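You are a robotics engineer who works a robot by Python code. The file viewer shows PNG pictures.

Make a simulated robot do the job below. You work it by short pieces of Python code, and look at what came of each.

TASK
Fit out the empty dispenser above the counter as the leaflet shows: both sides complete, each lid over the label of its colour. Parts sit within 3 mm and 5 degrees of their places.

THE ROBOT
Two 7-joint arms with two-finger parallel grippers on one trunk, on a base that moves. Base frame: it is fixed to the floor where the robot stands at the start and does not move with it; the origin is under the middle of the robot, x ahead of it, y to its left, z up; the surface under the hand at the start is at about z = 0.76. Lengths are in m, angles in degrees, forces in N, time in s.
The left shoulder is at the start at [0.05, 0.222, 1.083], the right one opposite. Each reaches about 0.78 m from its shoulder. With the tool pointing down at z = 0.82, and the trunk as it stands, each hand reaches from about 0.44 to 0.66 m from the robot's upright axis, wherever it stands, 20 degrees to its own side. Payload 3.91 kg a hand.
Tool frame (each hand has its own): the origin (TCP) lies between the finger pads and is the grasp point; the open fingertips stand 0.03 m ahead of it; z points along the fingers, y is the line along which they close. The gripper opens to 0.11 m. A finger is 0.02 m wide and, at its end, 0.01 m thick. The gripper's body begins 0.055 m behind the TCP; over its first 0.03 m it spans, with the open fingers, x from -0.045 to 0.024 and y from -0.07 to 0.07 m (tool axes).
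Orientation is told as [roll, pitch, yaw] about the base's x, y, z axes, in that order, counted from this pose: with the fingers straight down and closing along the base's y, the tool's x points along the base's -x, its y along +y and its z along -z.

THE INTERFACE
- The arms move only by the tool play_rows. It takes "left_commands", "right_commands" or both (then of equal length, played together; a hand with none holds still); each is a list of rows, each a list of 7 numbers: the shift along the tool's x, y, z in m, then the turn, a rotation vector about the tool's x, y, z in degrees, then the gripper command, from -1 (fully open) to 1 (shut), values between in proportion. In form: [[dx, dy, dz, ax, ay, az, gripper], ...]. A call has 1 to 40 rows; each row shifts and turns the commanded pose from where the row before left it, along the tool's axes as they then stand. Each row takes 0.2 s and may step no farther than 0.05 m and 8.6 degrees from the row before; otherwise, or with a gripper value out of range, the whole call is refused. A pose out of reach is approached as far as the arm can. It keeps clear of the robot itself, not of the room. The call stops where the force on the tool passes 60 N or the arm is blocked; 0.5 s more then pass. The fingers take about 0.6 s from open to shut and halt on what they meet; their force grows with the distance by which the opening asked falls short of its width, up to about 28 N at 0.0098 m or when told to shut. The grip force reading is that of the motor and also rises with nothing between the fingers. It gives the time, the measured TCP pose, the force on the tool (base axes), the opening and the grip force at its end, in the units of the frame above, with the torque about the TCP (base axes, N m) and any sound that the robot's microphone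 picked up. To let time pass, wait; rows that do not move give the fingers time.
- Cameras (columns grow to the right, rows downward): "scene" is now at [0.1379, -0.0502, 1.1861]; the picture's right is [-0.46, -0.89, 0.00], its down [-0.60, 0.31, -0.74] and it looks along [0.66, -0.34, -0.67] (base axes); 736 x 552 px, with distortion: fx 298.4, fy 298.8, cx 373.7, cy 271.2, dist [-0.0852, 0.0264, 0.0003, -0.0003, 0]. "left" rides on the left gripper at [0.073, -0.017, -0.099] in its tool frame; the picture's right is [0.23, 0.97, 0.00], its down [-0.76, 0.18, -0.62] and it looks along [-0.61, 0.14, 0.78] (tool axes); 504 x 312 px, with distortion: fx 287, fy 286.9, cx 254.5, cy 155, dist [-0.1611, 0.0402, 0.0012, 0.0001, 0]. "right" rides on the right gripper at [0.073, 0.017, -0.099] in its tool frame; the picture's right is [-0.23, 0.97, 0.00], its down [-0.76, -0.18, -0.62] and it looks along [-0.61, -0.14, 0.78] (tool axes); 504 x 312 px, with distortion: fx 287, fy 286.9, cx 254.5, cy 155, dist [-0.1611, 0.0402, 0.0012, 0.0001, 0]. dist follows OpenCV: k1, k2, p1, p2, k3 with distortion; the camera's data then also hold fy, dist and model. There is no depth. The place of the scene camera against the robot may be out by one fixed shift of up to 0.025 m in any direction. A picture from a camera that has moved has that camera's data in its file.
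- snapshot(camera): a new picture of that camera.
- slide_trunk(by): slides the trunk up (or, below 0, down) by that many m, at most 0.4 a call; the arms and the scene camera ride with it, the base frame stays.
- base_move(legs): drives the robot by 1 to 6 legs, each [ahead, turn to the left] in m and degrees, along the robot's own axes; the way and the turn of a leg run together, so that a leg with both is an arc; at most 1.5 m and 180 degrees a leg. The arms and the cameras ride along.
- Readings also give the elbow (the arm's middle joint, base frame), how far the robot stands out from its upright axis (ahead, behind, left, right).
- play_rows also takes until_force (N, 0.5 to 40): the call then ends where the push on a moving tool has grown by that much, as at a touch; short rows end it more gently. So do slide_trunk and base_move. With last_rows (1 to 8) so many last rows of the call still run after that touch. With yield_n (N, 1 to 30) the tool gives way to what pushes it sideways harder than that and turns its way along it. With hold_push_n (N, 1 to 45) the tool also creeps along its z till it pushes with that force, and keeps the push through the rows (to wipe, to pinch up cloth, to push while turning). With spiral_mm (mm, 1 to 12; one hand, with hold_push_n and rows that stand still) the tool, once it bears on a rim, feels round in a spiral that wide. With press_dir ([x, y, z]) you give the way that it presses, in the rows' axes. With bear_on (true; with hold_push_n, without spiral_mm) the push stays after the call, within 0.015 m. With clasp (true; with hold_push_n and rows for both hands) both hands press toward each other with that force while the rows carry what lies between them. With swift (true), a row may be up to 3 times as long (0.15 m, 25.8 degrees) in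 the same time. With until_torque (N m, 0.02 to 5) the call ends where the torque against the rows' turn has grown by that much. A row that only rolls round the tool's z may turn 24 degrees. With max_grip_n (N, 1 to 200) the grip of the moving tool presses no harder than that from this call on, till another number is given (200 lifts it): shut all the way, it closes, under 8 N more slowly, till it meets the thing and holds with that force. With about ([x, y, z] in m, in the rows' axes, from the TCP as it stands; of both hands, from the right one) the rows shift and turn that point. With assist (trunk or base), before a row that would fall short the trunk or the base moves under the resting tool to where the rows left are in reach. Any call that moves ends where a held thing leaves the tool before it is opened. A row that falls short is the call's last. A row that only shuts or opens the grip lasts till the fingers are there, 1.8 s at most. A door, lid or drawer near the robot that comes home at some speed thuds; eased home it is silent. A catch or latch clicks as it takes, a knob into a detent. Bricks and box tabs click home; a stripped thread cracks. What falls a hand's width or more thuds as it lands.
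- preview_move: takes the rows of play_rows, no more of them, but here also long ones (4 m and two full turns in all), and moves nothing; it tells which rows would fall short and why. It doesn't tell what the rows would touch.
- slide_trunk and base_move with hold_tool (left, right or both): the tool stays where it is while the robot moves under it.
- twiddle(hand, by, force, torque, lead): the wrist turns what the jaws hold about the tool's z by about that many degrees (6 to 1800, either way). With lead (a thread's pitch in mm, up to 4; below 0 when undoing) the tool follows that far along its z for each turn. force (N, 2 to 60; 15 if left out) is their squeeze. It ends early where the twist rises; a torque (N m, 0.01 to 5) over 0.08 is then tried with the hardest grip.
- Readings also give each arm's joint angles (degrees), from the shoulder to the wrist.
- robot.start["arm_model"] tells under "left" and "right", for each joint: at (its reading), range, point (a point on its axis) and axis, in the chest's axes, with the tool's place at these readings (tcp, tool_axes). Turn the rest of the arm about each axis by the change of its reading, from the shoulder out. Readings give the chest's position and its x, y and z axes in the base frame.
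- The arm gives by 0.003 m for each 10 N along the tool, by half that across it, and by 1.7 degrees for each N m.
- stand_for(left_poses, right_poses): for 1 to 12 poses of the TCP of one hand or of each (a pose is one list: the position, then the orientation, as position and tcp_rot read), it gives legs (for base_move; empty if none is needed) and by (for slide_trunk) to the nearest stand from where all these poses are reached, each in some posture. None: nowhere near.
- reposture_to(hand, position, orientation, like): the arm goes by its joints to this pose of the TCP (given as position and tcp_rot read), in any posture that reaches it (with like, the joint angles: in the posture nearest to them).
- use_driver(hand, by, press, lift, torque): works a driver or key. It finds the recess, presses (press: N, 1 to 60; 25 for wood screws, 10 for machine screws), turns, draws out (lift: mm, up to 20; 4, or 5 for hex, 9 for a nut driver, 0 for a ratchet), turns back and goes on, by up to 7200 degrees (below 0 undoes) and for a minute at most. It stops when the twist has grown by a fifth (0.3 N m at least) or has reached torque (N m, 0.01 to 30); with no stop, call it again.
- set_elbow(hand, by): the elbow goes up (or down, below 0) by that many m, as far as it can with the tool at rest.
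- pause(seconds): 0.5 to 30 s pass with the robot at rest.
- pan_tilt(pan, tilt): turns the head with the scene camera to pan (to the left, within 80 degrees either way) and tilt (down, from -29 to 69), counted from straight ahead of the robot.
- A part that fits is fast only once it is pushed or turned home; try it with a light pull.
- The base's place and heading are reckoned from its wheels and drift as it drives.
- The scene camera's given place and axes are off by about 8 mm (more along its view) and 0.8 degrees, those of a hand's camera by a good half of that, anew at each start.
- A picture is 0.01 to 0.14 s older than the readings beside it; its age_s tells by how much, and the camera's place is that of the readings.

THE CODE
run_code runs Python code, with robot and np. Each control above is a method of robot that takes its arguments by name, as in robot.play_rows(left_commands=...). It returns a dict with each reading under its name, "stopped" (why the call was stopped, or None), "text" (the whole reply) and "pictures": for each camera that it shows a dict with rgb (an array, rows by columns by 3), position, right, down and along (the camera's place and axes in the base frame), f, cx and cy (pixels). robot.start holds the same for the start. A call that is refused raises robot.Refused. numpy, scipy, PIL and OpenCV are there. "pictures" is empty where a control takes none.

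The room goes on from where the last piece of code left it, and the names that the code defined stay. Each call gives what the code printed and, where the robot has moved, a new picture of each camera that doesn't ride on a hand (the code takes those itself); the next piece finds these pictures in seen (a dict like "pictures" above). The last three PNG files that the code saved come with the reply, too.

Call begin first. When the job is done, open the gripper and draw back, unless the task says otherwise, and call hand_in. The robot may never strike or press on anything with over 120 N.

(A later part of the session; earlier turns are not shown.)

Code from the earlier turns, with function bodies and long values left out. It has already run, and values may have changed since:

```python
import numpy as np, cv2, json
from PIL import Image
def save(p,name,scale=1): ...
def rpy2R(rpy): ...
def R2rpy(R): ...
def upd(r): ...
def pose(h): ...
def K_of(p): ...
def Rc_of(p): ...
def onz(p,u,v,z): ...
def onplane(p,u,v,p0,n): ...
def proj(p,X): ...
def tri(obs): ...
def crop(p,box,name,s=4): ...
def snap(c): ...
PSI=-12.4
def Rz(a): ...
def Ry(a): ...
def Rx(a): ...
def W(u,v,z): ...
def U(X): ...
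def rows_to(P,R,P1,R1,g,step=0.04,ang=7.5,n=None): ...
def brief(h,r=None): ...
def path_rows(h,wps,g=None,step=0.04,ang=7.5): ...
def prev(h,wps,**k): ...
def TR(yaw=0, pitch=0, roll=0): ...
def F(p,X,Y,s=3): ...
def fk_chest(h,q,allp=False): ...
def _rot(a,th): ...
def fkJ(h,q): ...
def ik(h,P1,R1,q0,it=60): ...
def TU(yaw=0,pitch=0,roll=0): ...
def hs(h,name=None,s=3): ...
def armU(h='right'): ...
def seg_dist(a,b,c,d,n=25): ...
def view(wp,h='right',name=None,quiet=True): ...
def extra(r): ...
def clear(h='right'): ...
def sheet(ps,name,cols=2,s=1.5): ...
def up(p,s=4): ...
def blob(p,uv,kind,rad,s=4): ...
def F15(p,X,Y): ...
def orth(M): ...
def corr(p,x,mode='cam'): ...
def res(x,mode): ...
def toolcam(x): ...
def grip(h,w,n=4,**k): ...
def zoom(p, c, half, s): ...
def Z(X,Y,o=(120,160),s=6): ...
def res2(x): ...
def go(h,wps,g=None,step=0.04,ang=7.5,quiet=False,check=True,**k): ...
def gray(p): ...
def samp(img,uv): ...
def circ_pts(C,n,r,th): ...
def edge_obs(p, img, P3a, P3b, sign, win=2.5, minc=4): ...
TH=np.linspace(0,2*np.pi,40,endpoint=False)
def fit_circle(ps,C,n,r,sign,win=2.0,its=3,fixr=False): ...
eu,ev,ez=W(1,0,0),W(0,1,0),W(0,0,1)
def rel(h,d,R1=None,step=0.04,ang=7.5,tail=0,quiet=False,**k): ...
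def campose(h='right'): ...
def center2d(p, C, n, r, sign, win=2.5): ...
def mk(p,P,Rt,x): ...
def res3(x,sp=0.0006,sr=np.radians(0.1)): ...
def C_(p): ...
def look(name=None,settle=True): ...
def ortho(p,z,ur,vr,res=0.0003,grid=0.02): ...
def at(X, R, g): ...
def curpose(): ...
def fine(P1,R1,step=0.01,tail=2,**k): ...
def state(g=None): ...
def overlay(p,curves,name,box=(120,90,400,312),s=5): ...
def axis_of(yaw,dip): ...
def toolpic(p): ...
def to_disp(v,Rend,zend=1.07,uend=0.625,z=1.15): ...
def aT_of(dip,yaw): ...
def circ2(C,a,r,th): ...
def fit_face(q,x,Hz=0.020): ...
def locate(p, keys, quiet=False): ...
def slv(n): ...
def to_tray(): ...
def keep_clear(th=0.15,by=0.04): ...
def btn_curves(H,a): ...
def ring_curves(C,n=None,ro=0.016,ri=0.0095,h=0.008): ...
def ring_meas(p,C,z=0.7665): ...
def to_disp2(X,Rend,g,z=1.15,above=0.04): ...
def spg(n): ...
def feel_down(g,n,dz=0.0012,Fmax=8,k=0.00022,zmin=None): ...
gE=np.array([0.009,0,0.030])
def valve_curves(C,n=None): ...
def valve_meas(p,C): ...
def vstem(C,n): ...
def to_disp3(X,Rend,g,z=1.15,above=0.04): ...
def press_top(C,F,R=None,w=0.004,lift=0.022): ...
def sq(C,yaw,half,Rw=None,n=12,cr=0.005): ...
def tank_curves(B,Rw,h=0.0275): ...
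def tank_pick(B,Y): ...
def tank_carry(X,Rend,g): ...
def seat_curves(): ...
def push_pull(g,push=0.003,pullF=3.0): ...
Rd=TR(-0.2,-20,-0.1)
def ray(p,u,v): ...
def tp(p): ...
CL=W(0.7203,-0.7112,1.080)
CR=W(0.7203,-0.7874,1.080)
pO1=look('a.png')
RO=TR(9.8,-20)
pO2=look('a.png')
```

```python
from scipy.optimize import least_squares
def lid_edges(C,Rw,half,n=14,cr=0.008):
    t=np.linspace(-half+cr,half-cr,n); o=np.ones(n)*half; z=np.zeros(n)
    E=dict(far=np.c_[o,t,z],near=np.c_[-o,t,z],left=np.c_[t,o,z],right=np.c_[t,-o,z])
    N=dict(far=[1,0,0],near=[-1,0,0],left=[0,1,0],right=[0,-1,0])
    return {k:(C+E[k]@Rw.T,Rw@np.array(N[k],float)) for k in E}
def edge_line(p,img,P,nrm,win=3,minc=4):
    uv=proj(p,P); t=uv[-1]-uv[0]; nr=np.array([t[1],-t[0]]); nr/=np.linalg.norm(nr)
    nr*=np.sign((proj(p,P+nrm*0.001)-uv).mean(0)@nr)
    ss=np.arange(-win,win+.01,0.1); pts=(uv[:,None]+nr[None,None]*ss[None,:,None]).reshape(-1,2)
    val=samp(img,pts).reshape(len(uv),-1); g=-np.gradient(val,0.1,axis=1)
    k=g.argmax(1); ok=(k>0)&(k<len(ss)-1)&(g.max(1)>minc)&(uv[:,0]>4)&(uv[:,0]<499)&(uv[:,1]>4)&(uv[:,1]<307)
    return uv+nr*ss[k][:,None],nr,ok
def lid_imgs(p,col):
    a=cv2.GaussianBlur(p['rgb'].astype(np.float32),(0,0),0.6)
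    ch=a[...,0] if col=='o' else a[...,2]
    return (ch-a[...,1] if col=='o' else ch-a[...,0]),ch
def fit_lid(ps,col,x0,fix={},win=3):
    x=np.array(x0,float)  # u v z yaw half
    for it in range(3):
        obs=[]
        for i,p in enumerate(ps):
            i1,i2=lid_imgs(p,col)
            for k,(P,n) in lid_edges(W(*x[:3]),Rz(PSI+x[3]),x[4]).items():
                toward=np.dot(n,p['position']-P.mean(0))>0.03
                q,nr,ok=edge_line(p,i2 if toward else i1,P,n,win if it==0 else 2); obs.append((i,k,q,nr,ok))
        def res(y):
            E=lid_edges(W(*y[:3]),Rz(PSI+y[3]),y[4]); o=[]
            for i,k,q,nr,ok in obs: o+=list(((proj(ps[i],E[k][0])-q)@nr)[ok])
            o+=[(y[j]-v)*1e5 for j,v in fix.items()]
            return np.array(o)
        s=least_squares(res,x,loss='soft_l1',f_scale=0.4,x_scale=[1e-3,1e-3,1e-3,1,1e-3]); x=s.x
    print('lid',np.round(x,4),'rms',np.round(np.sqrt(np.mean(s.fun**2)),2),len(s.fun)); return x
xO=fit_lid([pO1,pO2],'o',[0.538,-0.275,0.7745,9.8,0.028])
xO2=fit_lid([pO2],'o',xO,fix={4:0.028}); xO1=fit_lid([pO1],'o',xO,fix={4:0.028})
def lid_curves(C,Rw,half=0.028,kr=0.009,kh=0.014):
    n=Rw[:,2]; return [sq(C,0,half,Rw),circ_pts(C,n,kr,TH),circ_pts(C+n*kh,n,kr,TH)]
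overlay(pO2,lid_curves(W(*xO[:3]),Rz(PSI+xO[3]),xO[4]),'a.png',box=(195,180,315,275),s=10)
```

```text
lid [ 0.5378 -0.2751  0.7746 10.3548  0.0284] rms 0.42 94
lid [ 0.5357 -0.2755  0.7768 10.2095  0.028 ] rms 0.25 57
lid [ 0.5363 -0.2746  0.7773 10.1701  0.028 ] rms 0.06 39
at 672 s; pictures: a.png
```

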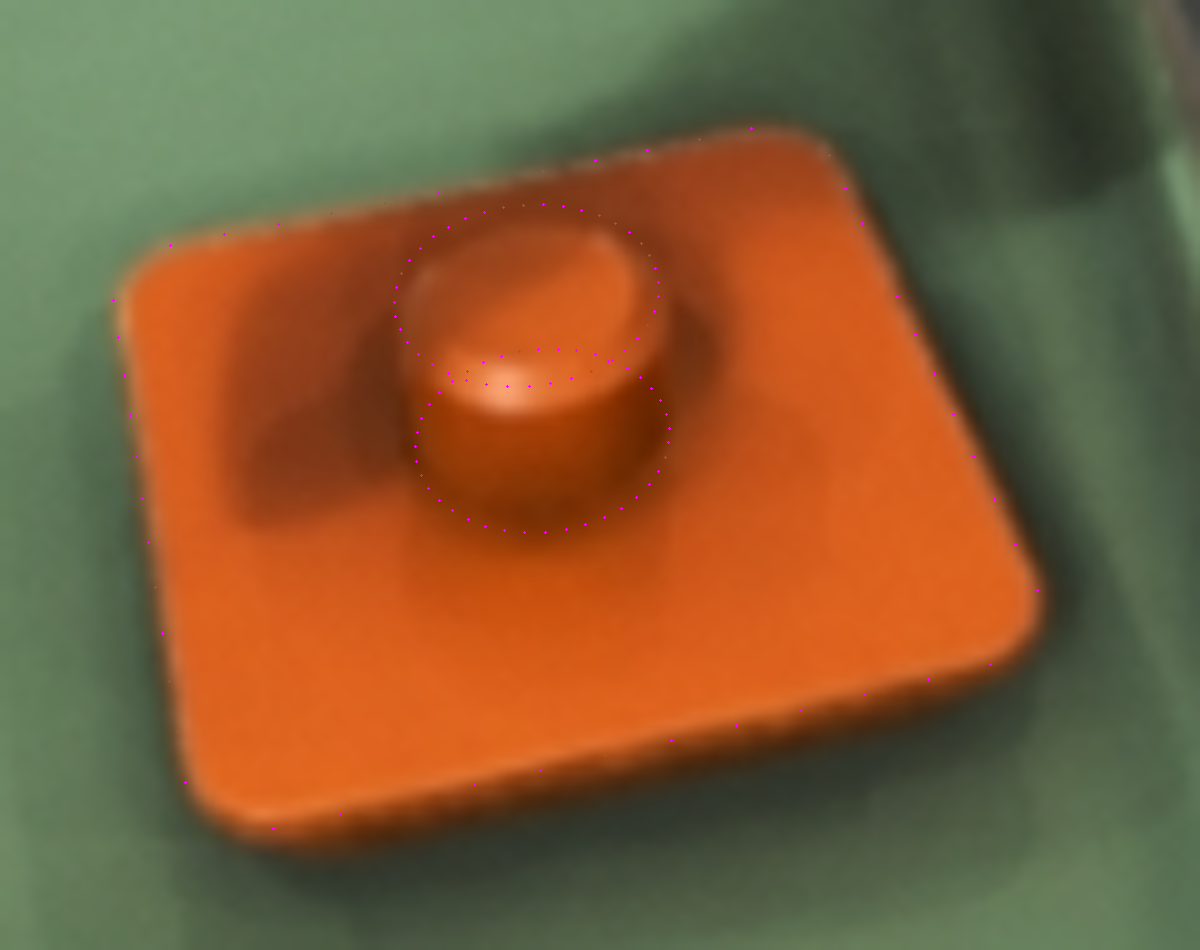

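```python
yO=10.2; RO=TR(yO,-20); CO=W(0.5375,-0.275,0.7745); fO=Rz(PSI+yO)[:,0]
grip('right',0.032,n=3)
XE=CO-fO*0.0056
go('right',[(at(XE+ez*0.028,RO,gE),RO)],step=0.015); keep_clear(0.115,0.04)
fine(at(XE+ez*0.018,RO,gE),RO,step=0.004); state(gE)
pO3=look(); 
fine(at(XE+ez*0.005,RO,gE),RO,step=0.003,tail=1,until_force=3); state(gE); clear()
pO4=look('a.png'); state(gE)
x=fit_lid([pO1,pO2,pO3,pO4],'o',xO)
```

```text
right t 675.1 U [ 0.5304 -0.2759  0.8339] rpy [-0.4, -20.1, -1.9] F [0.1, 0.3, -0.5] T [0.0, -0.01, 0.02] w 0.0323 gf 0.0 stop None
  q [78.2, 48.1, -122.4, 105.5, 44.7, -60.1, 113.7] elbow [ 0.532 -0.505  1.19 ] {'top': 0.113, 'side': 0.113, 'rail': 0.19}
  q [90.7, 40.2, -140.7, 105.5, 47.9, -51.1, 124.1] elbow [ 0.535 -0.464  1.231] {'top': 0.131, 'side': 0.131, 'rail': 0.196}
  TCP [ 0.5318 -0.2751  0.825 ] pt [ 0.5337 -0.2747  0.7937] rpy [  0.  -20.2  10.3] F [ 0.3  0.7 -0.8] T [0.01 0.04 0.02] w 0.0323 gf 0.0
  TCP [ 0.5287 -0.2775  0.8102] pt [ 0.5306 -0.2771  0.7789] rpy [  0.1 -20.3  10.3] F [-0.7  0.5  0.3] T [ 0.02 -0.02  0.  ] w 0.0323 gf 0.1
  q [77.7, 46.0, -125.6, 103.0, 43.2, -56.9, 116.6] elbow [ 0.531 -0.496  1.18 ] {'top': 0.105, 'side': 0.105, 'rail': 0.186}
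  TCP [ 0.5287 -0.2775  0.8099] pt [ 0.5306 -0.2771  0.7787] rpy [  0.1 -20.2  10.2] F [ 0.3 -0.1 -0.2] T [-0.01 -0.02  0.01] w 0.0323 gf 0.0
lid [ 0.5379 -0.2751  0.7745 10.5015  0.0285] rms 0.56 181
at 680 s; pictures: scene, a.png
```

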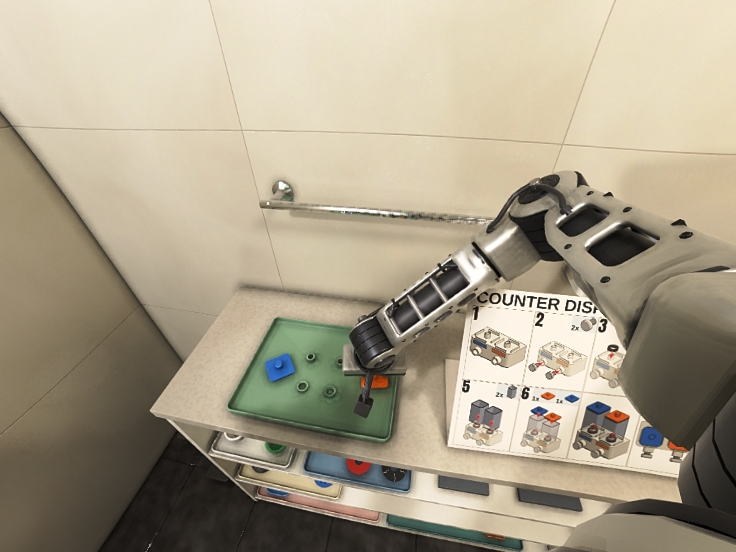

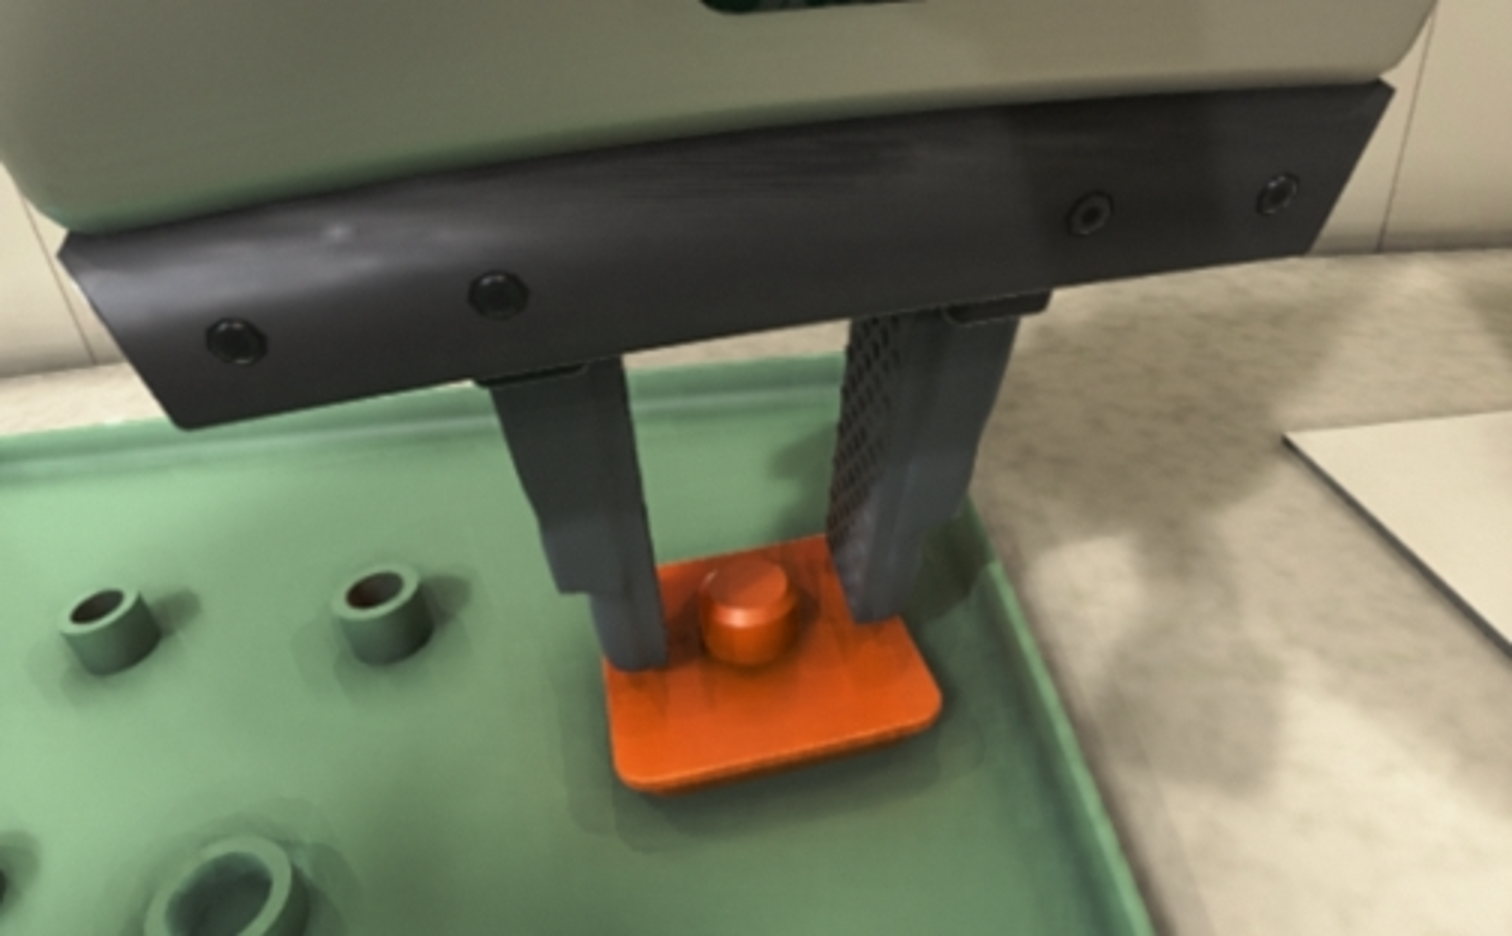

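```python
rel('right',W(0.001,0.0009,0),tail=2,quiet=True); state(gE)
r=rel('right',[0,0,-0.009],step=0.001,until_force=2,quiet=True); state(gE)
pO5=look(); state(gE); clear()
rel('right',[0,0,0.0012],tail=3,quiet=True); state(gE)
pO6=look('a.png'); state(gE)
```

```text
TCP [ 0.5301 -0.2764  0.8116] pt [ 0.5319 -0.2761  0.7804] rpy [  0.  -20.2  10.3] F [-0.1  0.4  0. ] T [-0.   -0.03  0.01] w 0.0323 gf 0.0
["stopped in row 7 (right hand): the force on the tool changed by as much as was asked; the commanded pose now lies on the row's line, as far along as the tool got"]
  TCP [ 0.5296 -0.2749  0.8062] pt [ 0.5315 -0.2746  0.7749] rpy [ -0.  -20.2  10.3] F [-0.4  0.6  0.5] T [ 0.   -0.01 -0.01] w 0.0323 gf 0.1
  TCP [ 0.5297 -0.275   0.8062] pt [ 0.5316 -0.2746  0.7749] rpy [ -0.  -20.2  10.3] F [ 0.3 -0.4  1.2] T [-0.    0.01  0.03] w 0.0323 gf 0.0
  q [77.0, 45.4, -125.3, 101.9, 43.2, -56.4, 116.5] elbow [ 0.53  -0.493  1.177] {'top': 0.104, 'side': 0.104, 'rail': 0.185}
  TCP [ 0.5307 -0.2763  0.8062] pt [ 0.5325 -0.2759  0.7749] rpy [  0.  -20.2  10.2] F [-0.3 -0.1 -0.8] T [ 0.   -0.01 -0.01] w 0.0323 gf 0.0
  TCP [ 0.5307 -0.2763  0.8061] pt [ 0.5326 -0.276   0.7748] rpy [  0.  -20.2  10.2] F [ 0.   0.  -0.7] T [ 0.   -0.05  0.03] w 0.0323 gf 0.1
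at 684 s; pictures: scene, a.png
```

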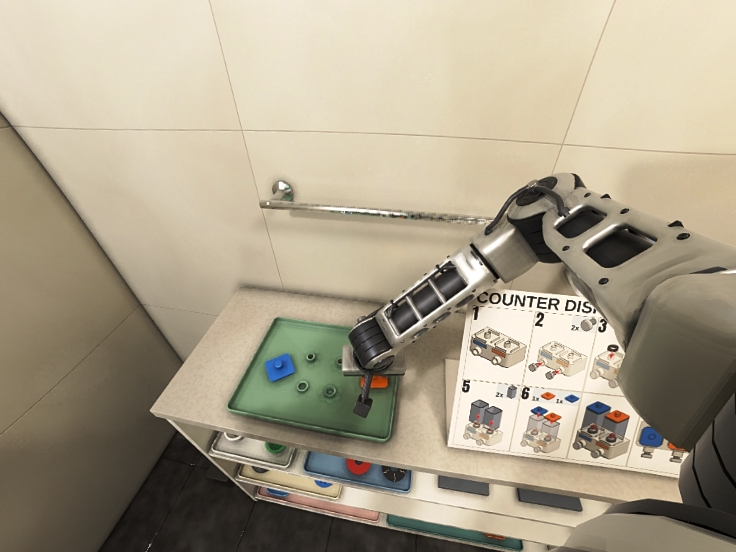

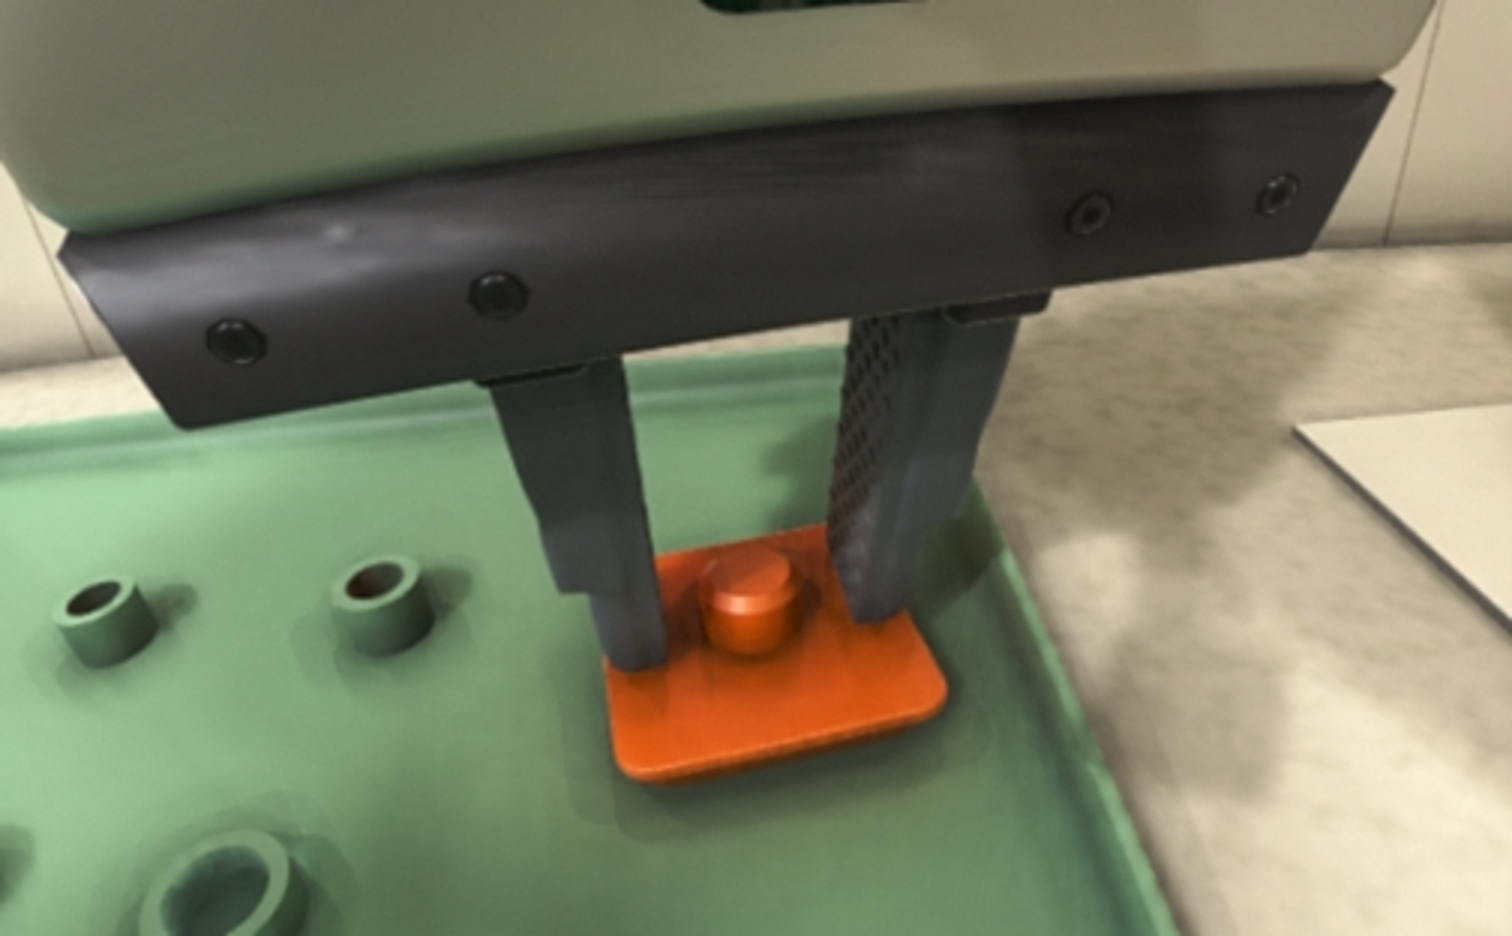

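```python
rel('right',[0,0,0.0005],tail=2,quiet=True)
grip('right',0.0,n=1,max_grip_n=22); state(gE)
pO7=look(); state(gE)
gO=pO7['TR'].T@(W(0.5378,-0.2751,0.7745)-pO7['TP']); print('gO',gO)
rel('right',[0,0,0.03],step=0.005,quiet=True); rel('right',W(0,0.005,0.05),step=0.015,quiet=True); state(gO); clear()
pO8=look('a.png')
RLt=TR(0,-20).T@Rz(PSI)   # lid axes in tool frame
overlay(toolpic(pO8),lid_curves(gO,RLt,0.0284,0.009,0.013),'b.png',box=(185,160,330,275),s=9)
```

```text
TCP [ 0.5313 -0.2759  0.8082] pt [ 0.5331 -0.2755  0.7769] rpy [  0.1 -20.2  10.3] F [ 0.8 -0.   0.7] T [-0.01 -0.02  0.  ] w 0.0166 gf 19.4
  TCP [ 0.5313 -0.2759  0.8082] pt [ 0.5331 -0.2755  0.7769] rpy [  0.1 -20.2  10.3] F [ 0.  -0.1  0.2] T [ 0.01 -0.04  0.  ] w 0.0166 gf 19.0
gO [ 0.0055 -0.0004  0.0339]
  TCP [ 0.5309 -0.2696  0.8879] pt [ 0.5374 -0.2689  0.8542] rpy [  0.  -20.2  10.3] F [0.1 0.  0. ] T [-0.05  0.03  0.02] w 0.0166 gf 20.3
  q [88.2, 51.1, -123.2, 112.9, 51.8, -64.5, 111.1] elbow [ 0.537 -0.516  1.221] {'top': 0.142, 'side': 0.142, 'rail': 0.202}
at 690 s; pictures: scene, a.png, b.png
```

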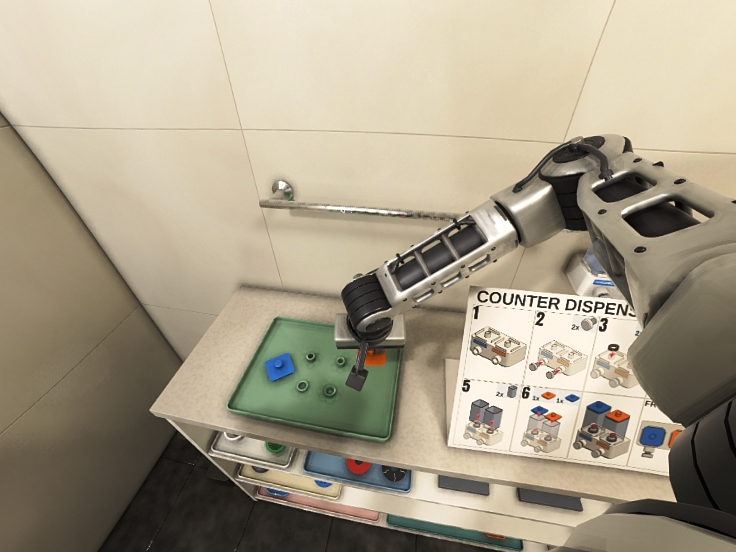

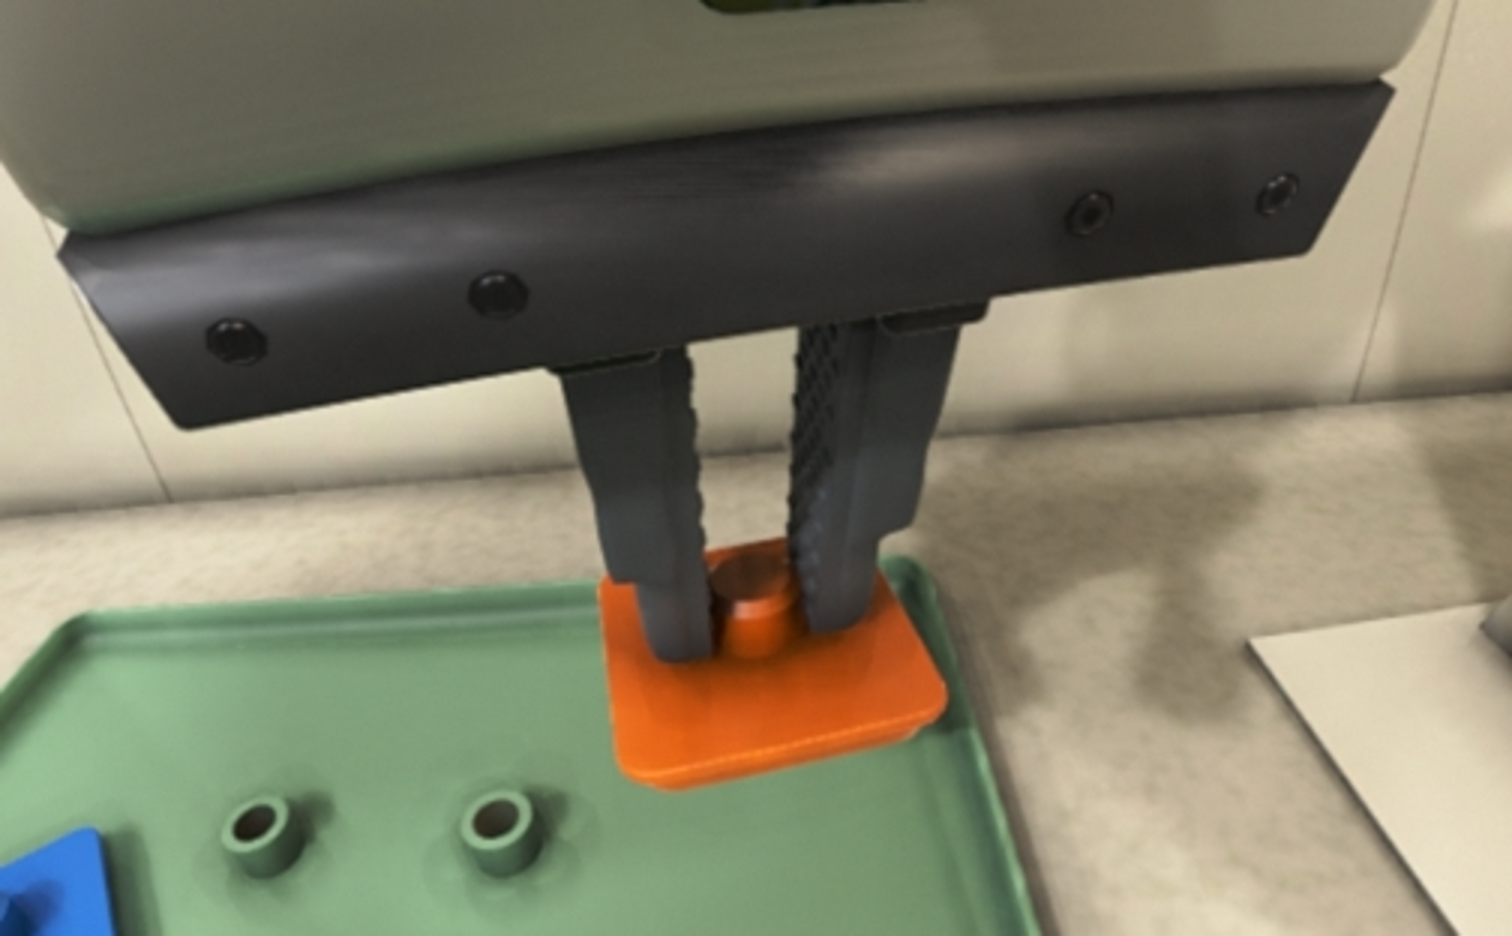

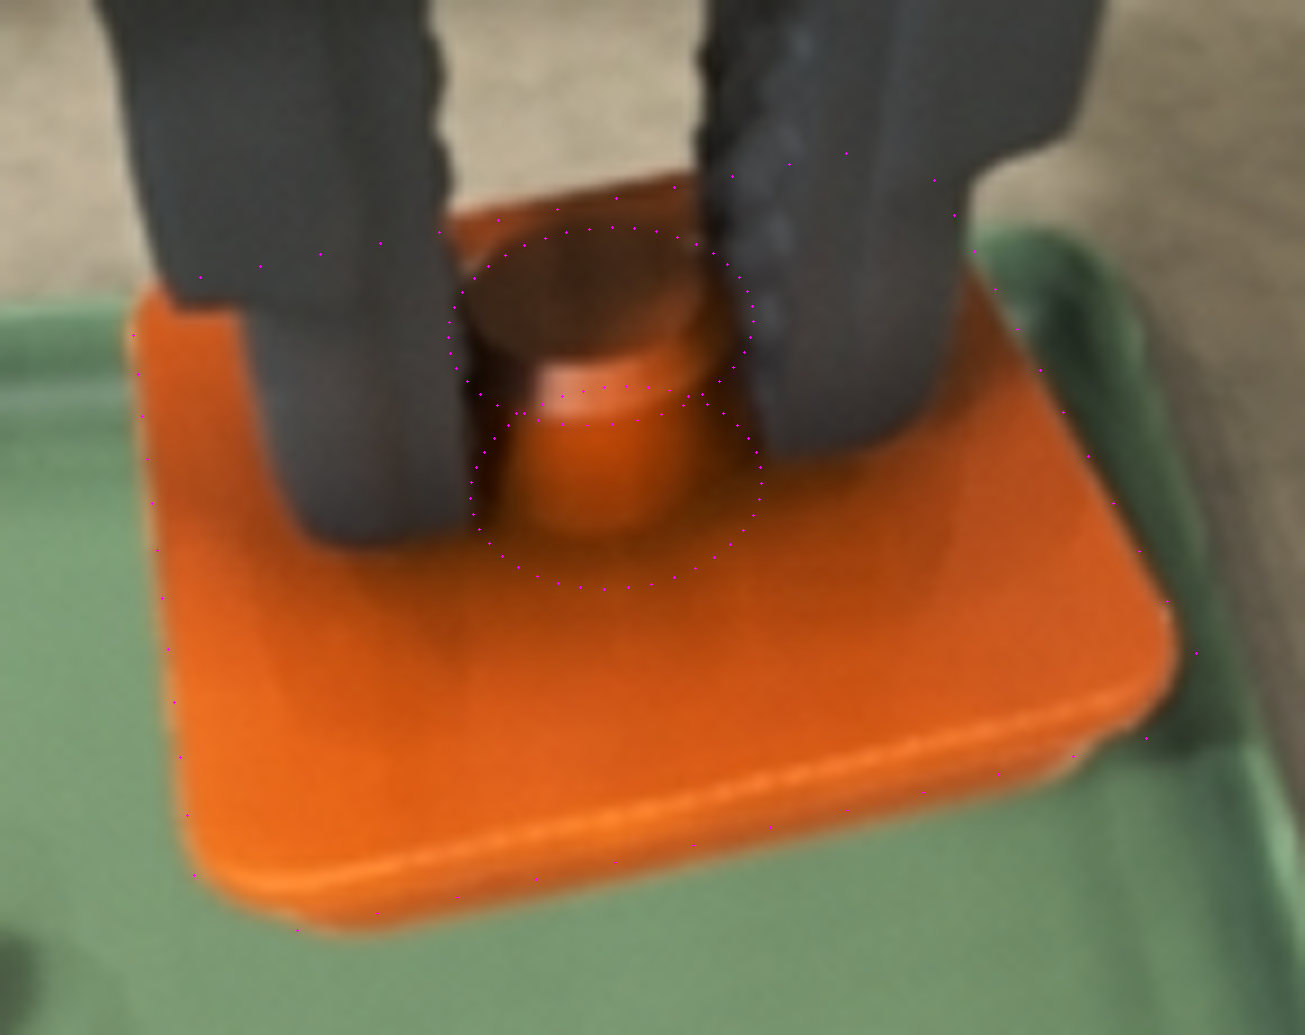

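```python
for nm,pp in (('touch',pO5),('gripped',pO7),('lifted',pO8)):
    g=pp['TR'].T@(W(0.5378,-0.2751,0.7745)-pp['TP']); print(nm,np.round(g,4))
def crop(p,box,s): return cv2.resize(p['rgb'][::-1,::-1][box[1]:box[3],box[0]:box[2]],None,fx=s,fy=s,interpolation=cv2.INTER_CUBIC)
def ov(p,curves,box,s):
    overlay(p,curves,'_t.png',box=box,s=s); return np.array(Image.open('_t.png'))
box=(190,170,325,270)
g5=pO5['TR'].T@(W(0.5378,-0.2751,0.7745)-pO5['TP'])
gO=np.array([0.0040,0.0,0.0328])
ims=[ov(toolpic(pO5),lid_curves(g5,RLt,0.028,0.0085,0.013),box,5),ov(toolpic(pO6),lid_curves(gO,RLt,0.028,0.0085,0.013),box,5),ov(toolpic(pO7),lid_curves(gO,RLt,0.028,0.0085,0.013),box,5),ov(toolpic(pO8),lid_curves(gO,RLt,0.028,0.0085,0.013),box,5)]
import os; os.remove('_t.png')
Image.fromarray(np.vstack([np.hstack(ims[:2]),np.hstack(ims[2:])])).save('a.png')
```

```text
touch [ 0.0035 -0.0016  0.0325]
gripped [ 0.0055 -0.0004  0.0339]
lifted [ 0.0339 -0.0066  0.1084]
at 690 s; pictures: a.png
```

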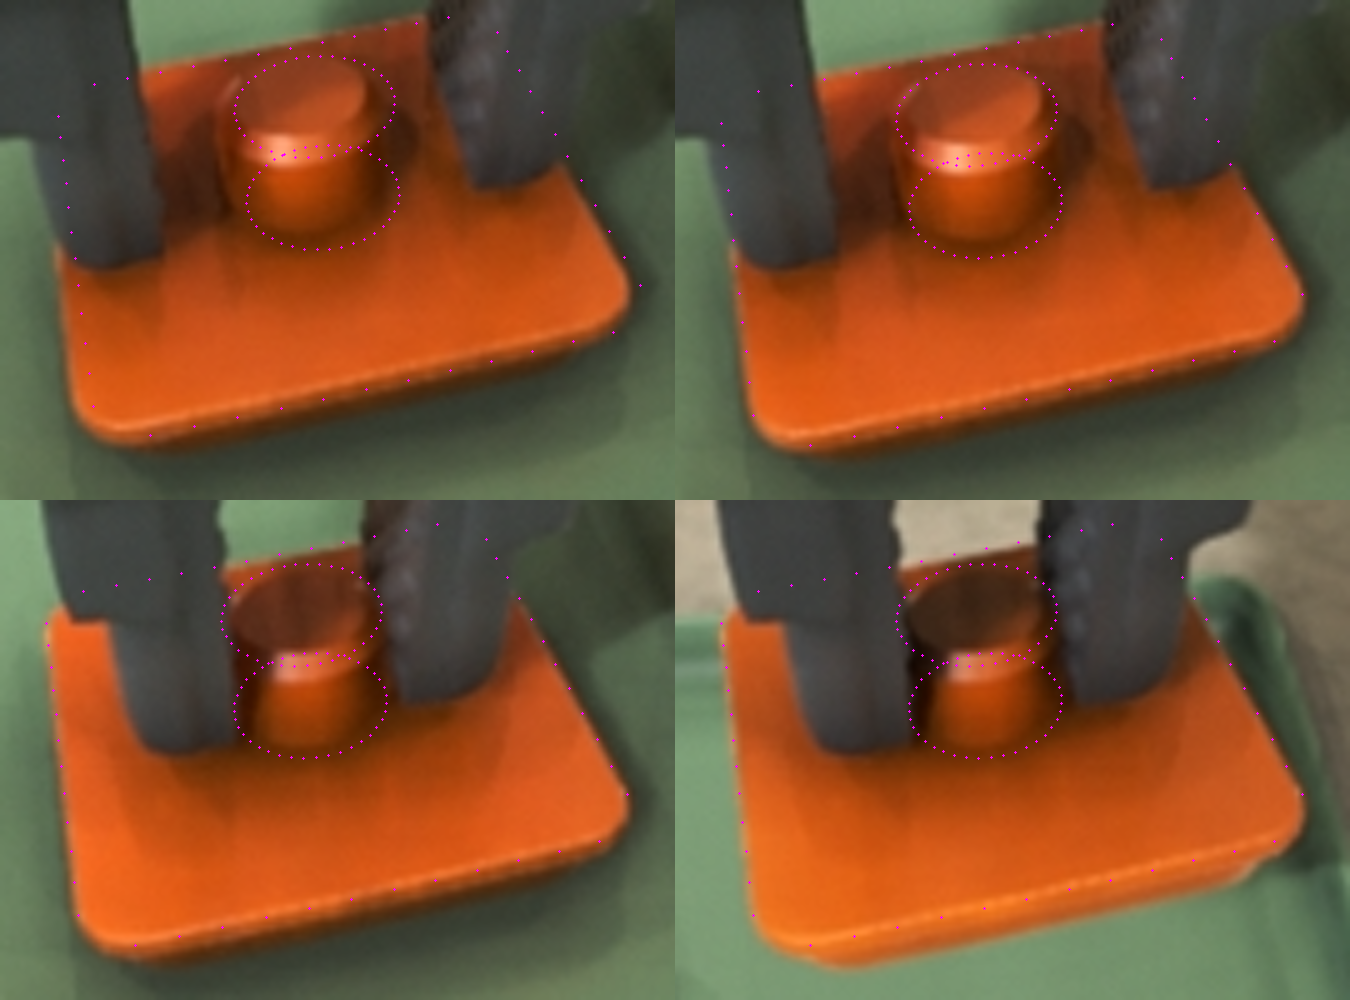

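```python
gO=np.array([0.0044,0.0,0.0332])
Rl=TR(-0.2,-20.1,-0.05)
def lid_carry(X,Rend,g):
    P,R=pose('right'); u=U(P)
    go('right',[(W(0.56,u[1],1.02),R),(W(0.58,-0.24,1.15),Rend),(W(0.61,-0.33,1.19),Rend)],quiet=True); clear()
    Pe=at(X,Rend,g); u=U(Pe)
    go('right',[(W(0.63,-0.52,1.195),Rend),(W(0.64,min(u[1],-0.72),1.19),Rend),(W(0.68,u[1],1.175),Rend),(Pe,Rend)],quiet=True); clear()
lid_carry(CR+ez*0.035,Rl,gO); state(gO)
fine(at(CR+ez*0.022,Rl,gO),Rl,step=0.004); state(gO)
p=look('a.png'); state(gO)
overlay(p,[sq(CR,-0.2,0.0275),sq(CL,-0.2,0.0275)]+lid_curves(p['TP']+p['TR']@gO,p['TR']@RLt)[:1],'b.png',box=(150,160,350,312),s=6)
```

```text
q [124.9, 67.4, -106.5, 108.5, 87.6, -98.7, 81.8] elbow [ 0.506 -0.61   1.309] {'top': 0.293, 'side': 0.321, 'rail': 0.302}
  q [96.3, 111.3, -73.6, 69.0, 79.0, -89.7, 0.2] elbow [ 0.373 -0.765  1.235] {'top': 0.265, 'side': 0.398, 'rail': 0.306}
  TCP [ 0.7109 -0.7859  1.151 ] pt [ 0.7182 -0.7861  1.1183] rpy [ -0.4 -20.2  -0.4] F [ 0.6 -0.8 -0.6] T [-0.   -0.03 -0.01] w 0.0166 gf 19.3
  TCP [ 0.7133 -0.7862  1.1337] pt [ 0.7207 -0.7863  1.101 ] rpy [ -0.2 -20.2   0.1] F [ 0.1 -0.1 -0.7] T [-0.    0.02  0.02] w 0.0166 gf 19.4
  TCP [ 0.7133 -0.7863  1.1337] pt [ 0.7206 -0.7864  1.101 ] rpy [ -0.2 -20.2   0.1] F [ 0.4  0.1 -0.9] T [-0.03  0.    0.01] w 0.0166 gf 20.0
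at 698 s; pictures: scene, a.png, b.png
```

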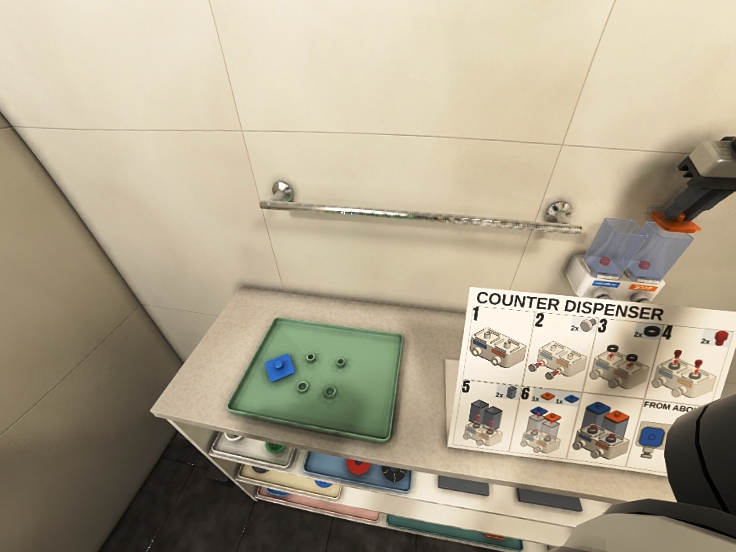

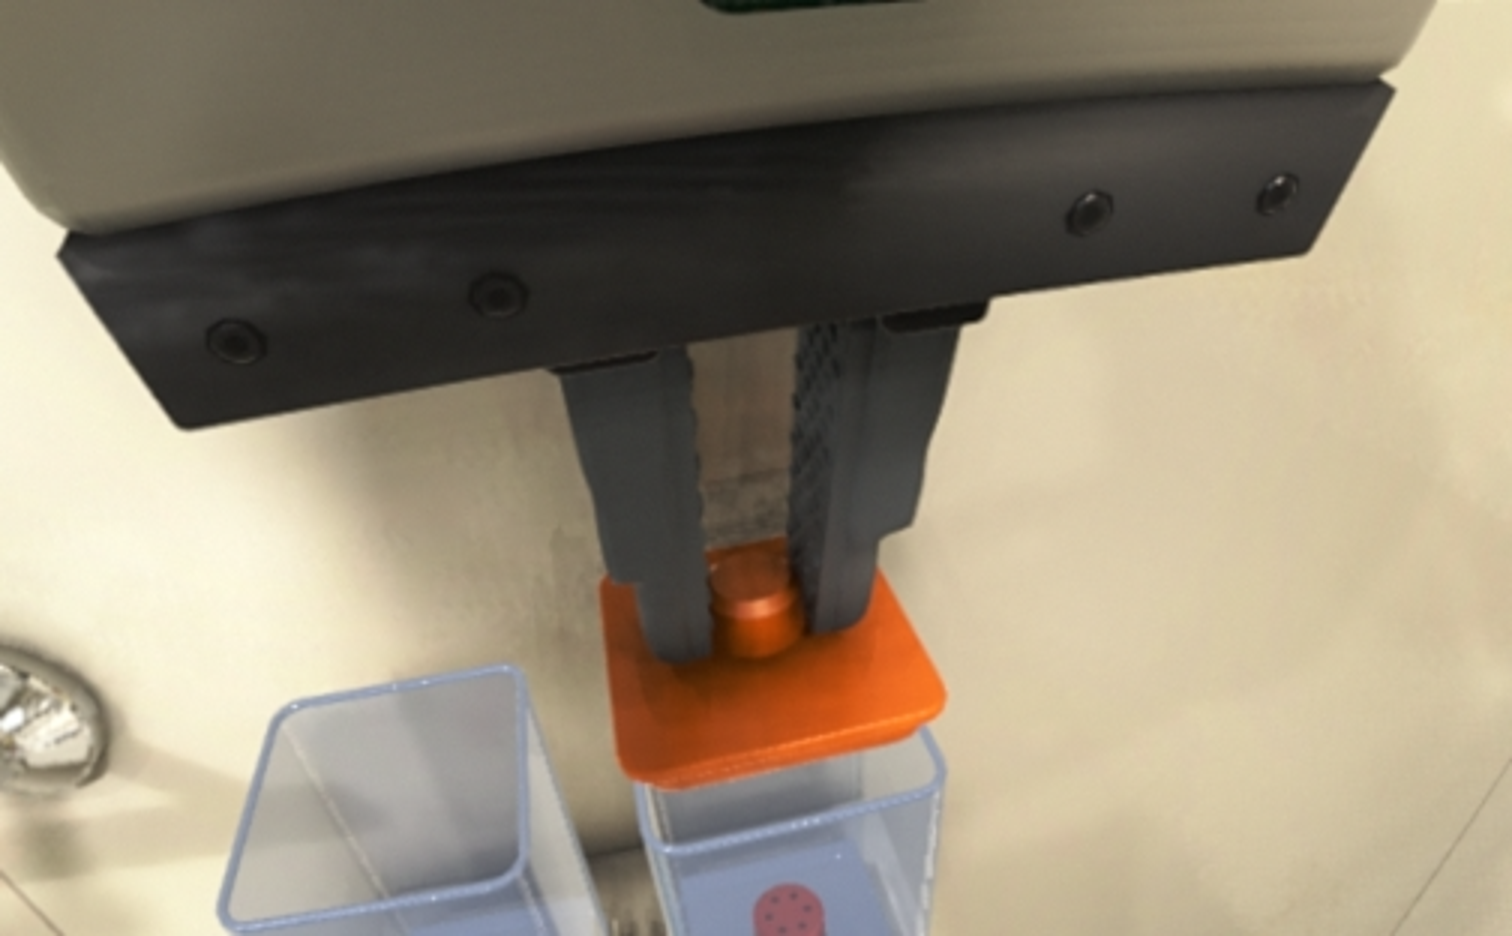

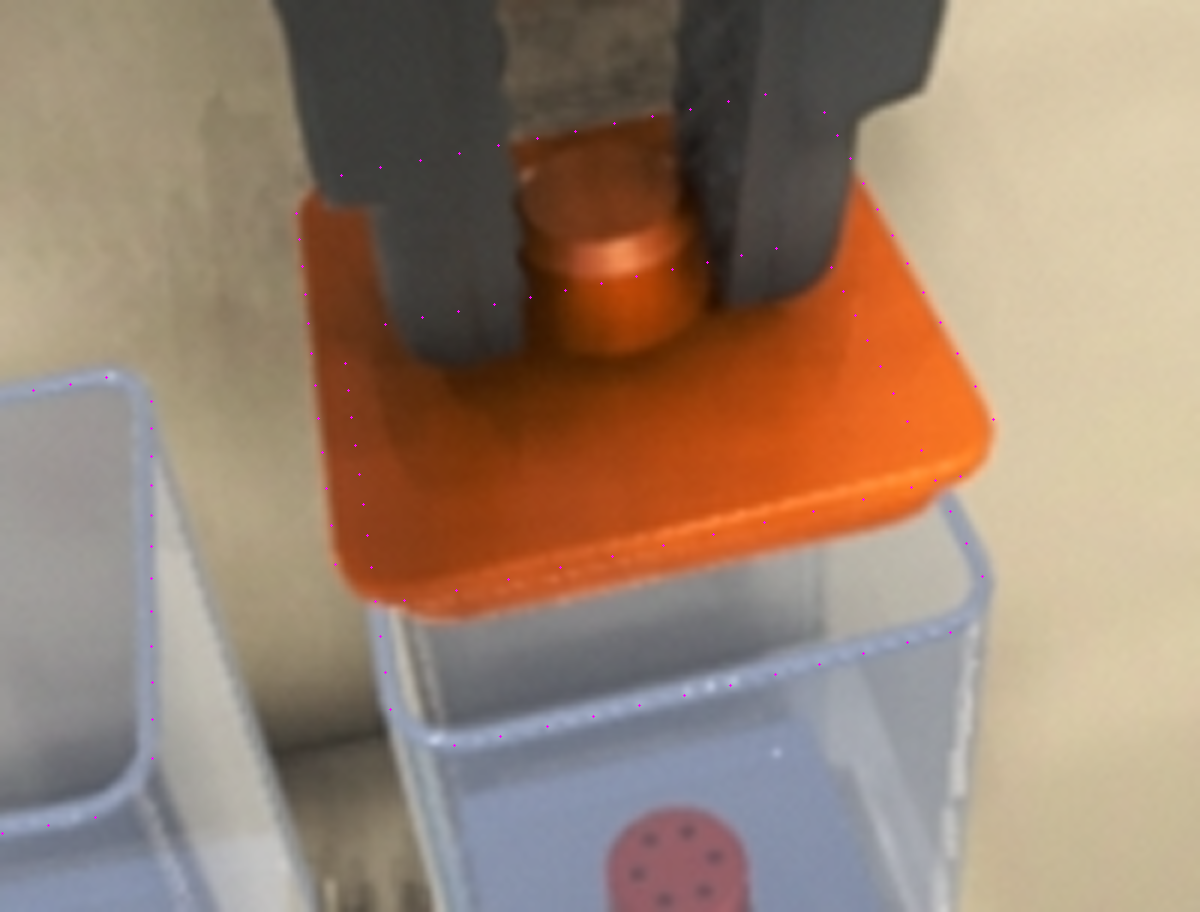

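```python
print(U(p['TP']+p['TR']@gO))
d=CR-(p['TP']+p['TR']@gO); d[2]=1.0935-(p['TP']+p['TR']@gO)[2]; print(U(d))
rel('right',d,step=0.002,tail=2,quiet=True,until_force=3); state(gO)
p=look(); state(gO); Lc=p['TP']+p['TR']@gO; print(U(Lc))
# expected rim if the tank were exactly under the lid
overlay(p,[sq(np.array([Lc[0],Lc[1],1.080]),-0.2,0.0272),sq(np.array([Lc[0],Lc[1],1.080])+ev*0.076,-0.2,0.0272)]+lid_curves(Lc,p['TR']@RLt)[:1],'b.png',box=(150,170,330,300),s=8)
```

```text
[ 0.7206 -0.7864  1.101 ]
[-0.0003 -0.001  -0.0075]
  TCP [ 0.7134 -0.7875  1.1264] pt [ 0.7207 -0.7875  1.0938] rpy [  0.1 -20.1  -0.1] F [-0.6  0.1  0.3] T [-0.02 -0.   -0.02] w 0.0166 gf 19.7
  TCP [ 0.7134 -0.7877  1.1264] pt [ 0.7207 -0.7876  1.0938] rpy [  0.1 -20.1  -0.1] F [ 0.4 -0.3 -0.4] T [-0.04 -0.02  0.04] w 0.0166 gf 20.1
[ 0.7207 -0.7876  1.0938]
at 700 s; pictures: scene, b.png
```

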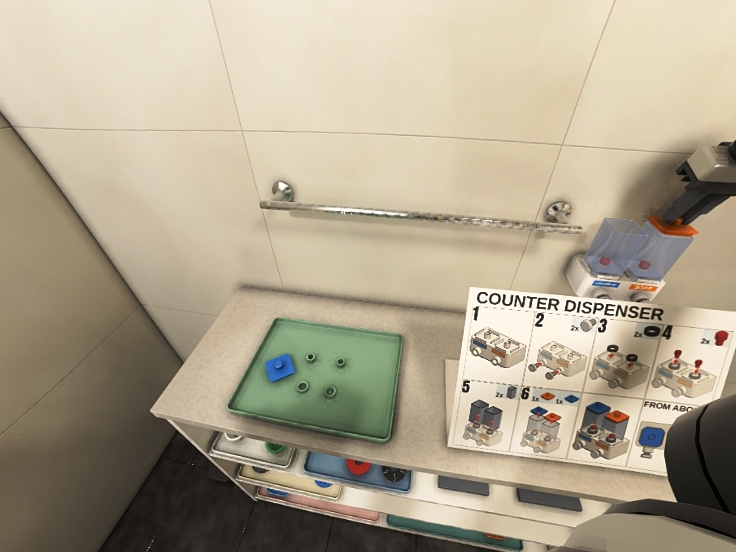

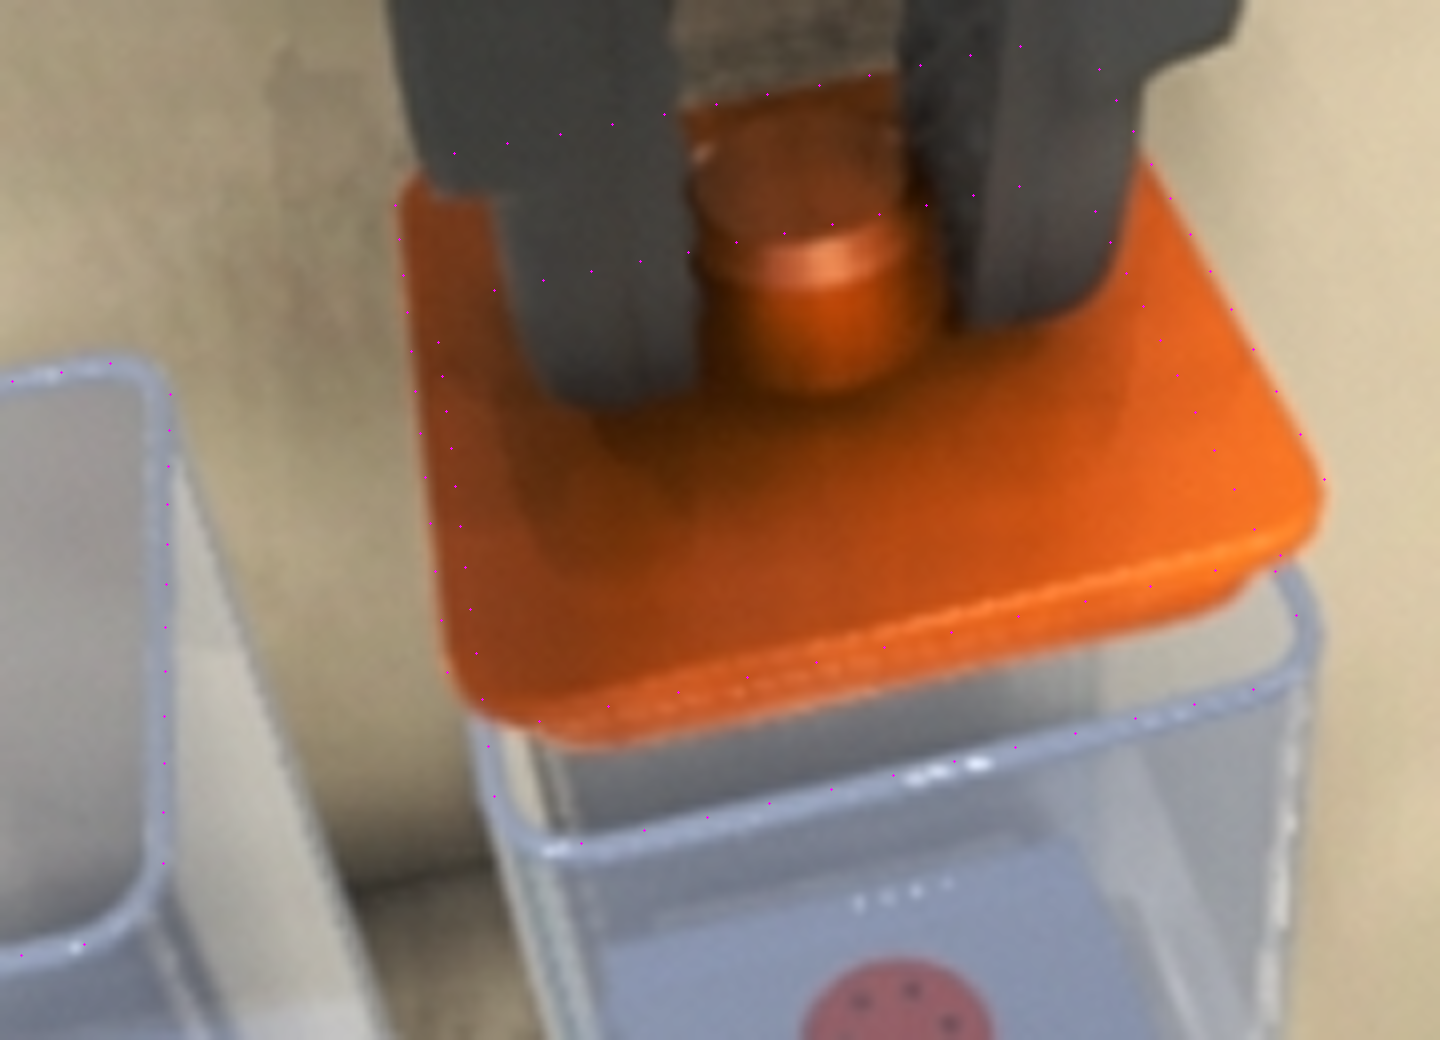

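```python
r=rel('right',W(-0.0004,0,-0.003),step=0.001,until_force=3,quiet=True); state(gO)
r=rel('right',W(0,0,-0.012),step=0.001,until_force=4,quiet=True); state(gO)
p=look('a.png'); state(gO)
```

```text
TCP [ 0.7126 -0.7877  1.1234] pt [ 0.7198 -0.7877  1.0907] rpy [  0.1 -20.   -0.1] F [0.1 0.1 0. ] T [ 0.01 -0.01 -0.04] w 0.0166 gf 19.5
["stopped in row 10 (right hand): the force on the tool changed by as much as was asked; the commanded pose now lies on the row's line, as far along as the tool got"]
  TCP [ 0.7125 -0.7881  1.1171] pt [ 0.7198 -0.788   1.0844] rpy [  0.1 -20.1  -0. ] F [ 0.5 -0.4  0.6] T [0.01 0.   0.01] w 0.0166 gf 19.3
  TCP [ 0.7126 -0.788   1.1171] pt [ 0.7198 -0.788   1.0844] rpy [  0.1 -20.1  -0. ] F [-0.7 -1.  -0.8] T [ 0.01 -0.03  0.  ] w 0.0166 gf 19.7
at 704 s; pictures: scene, a.png
```

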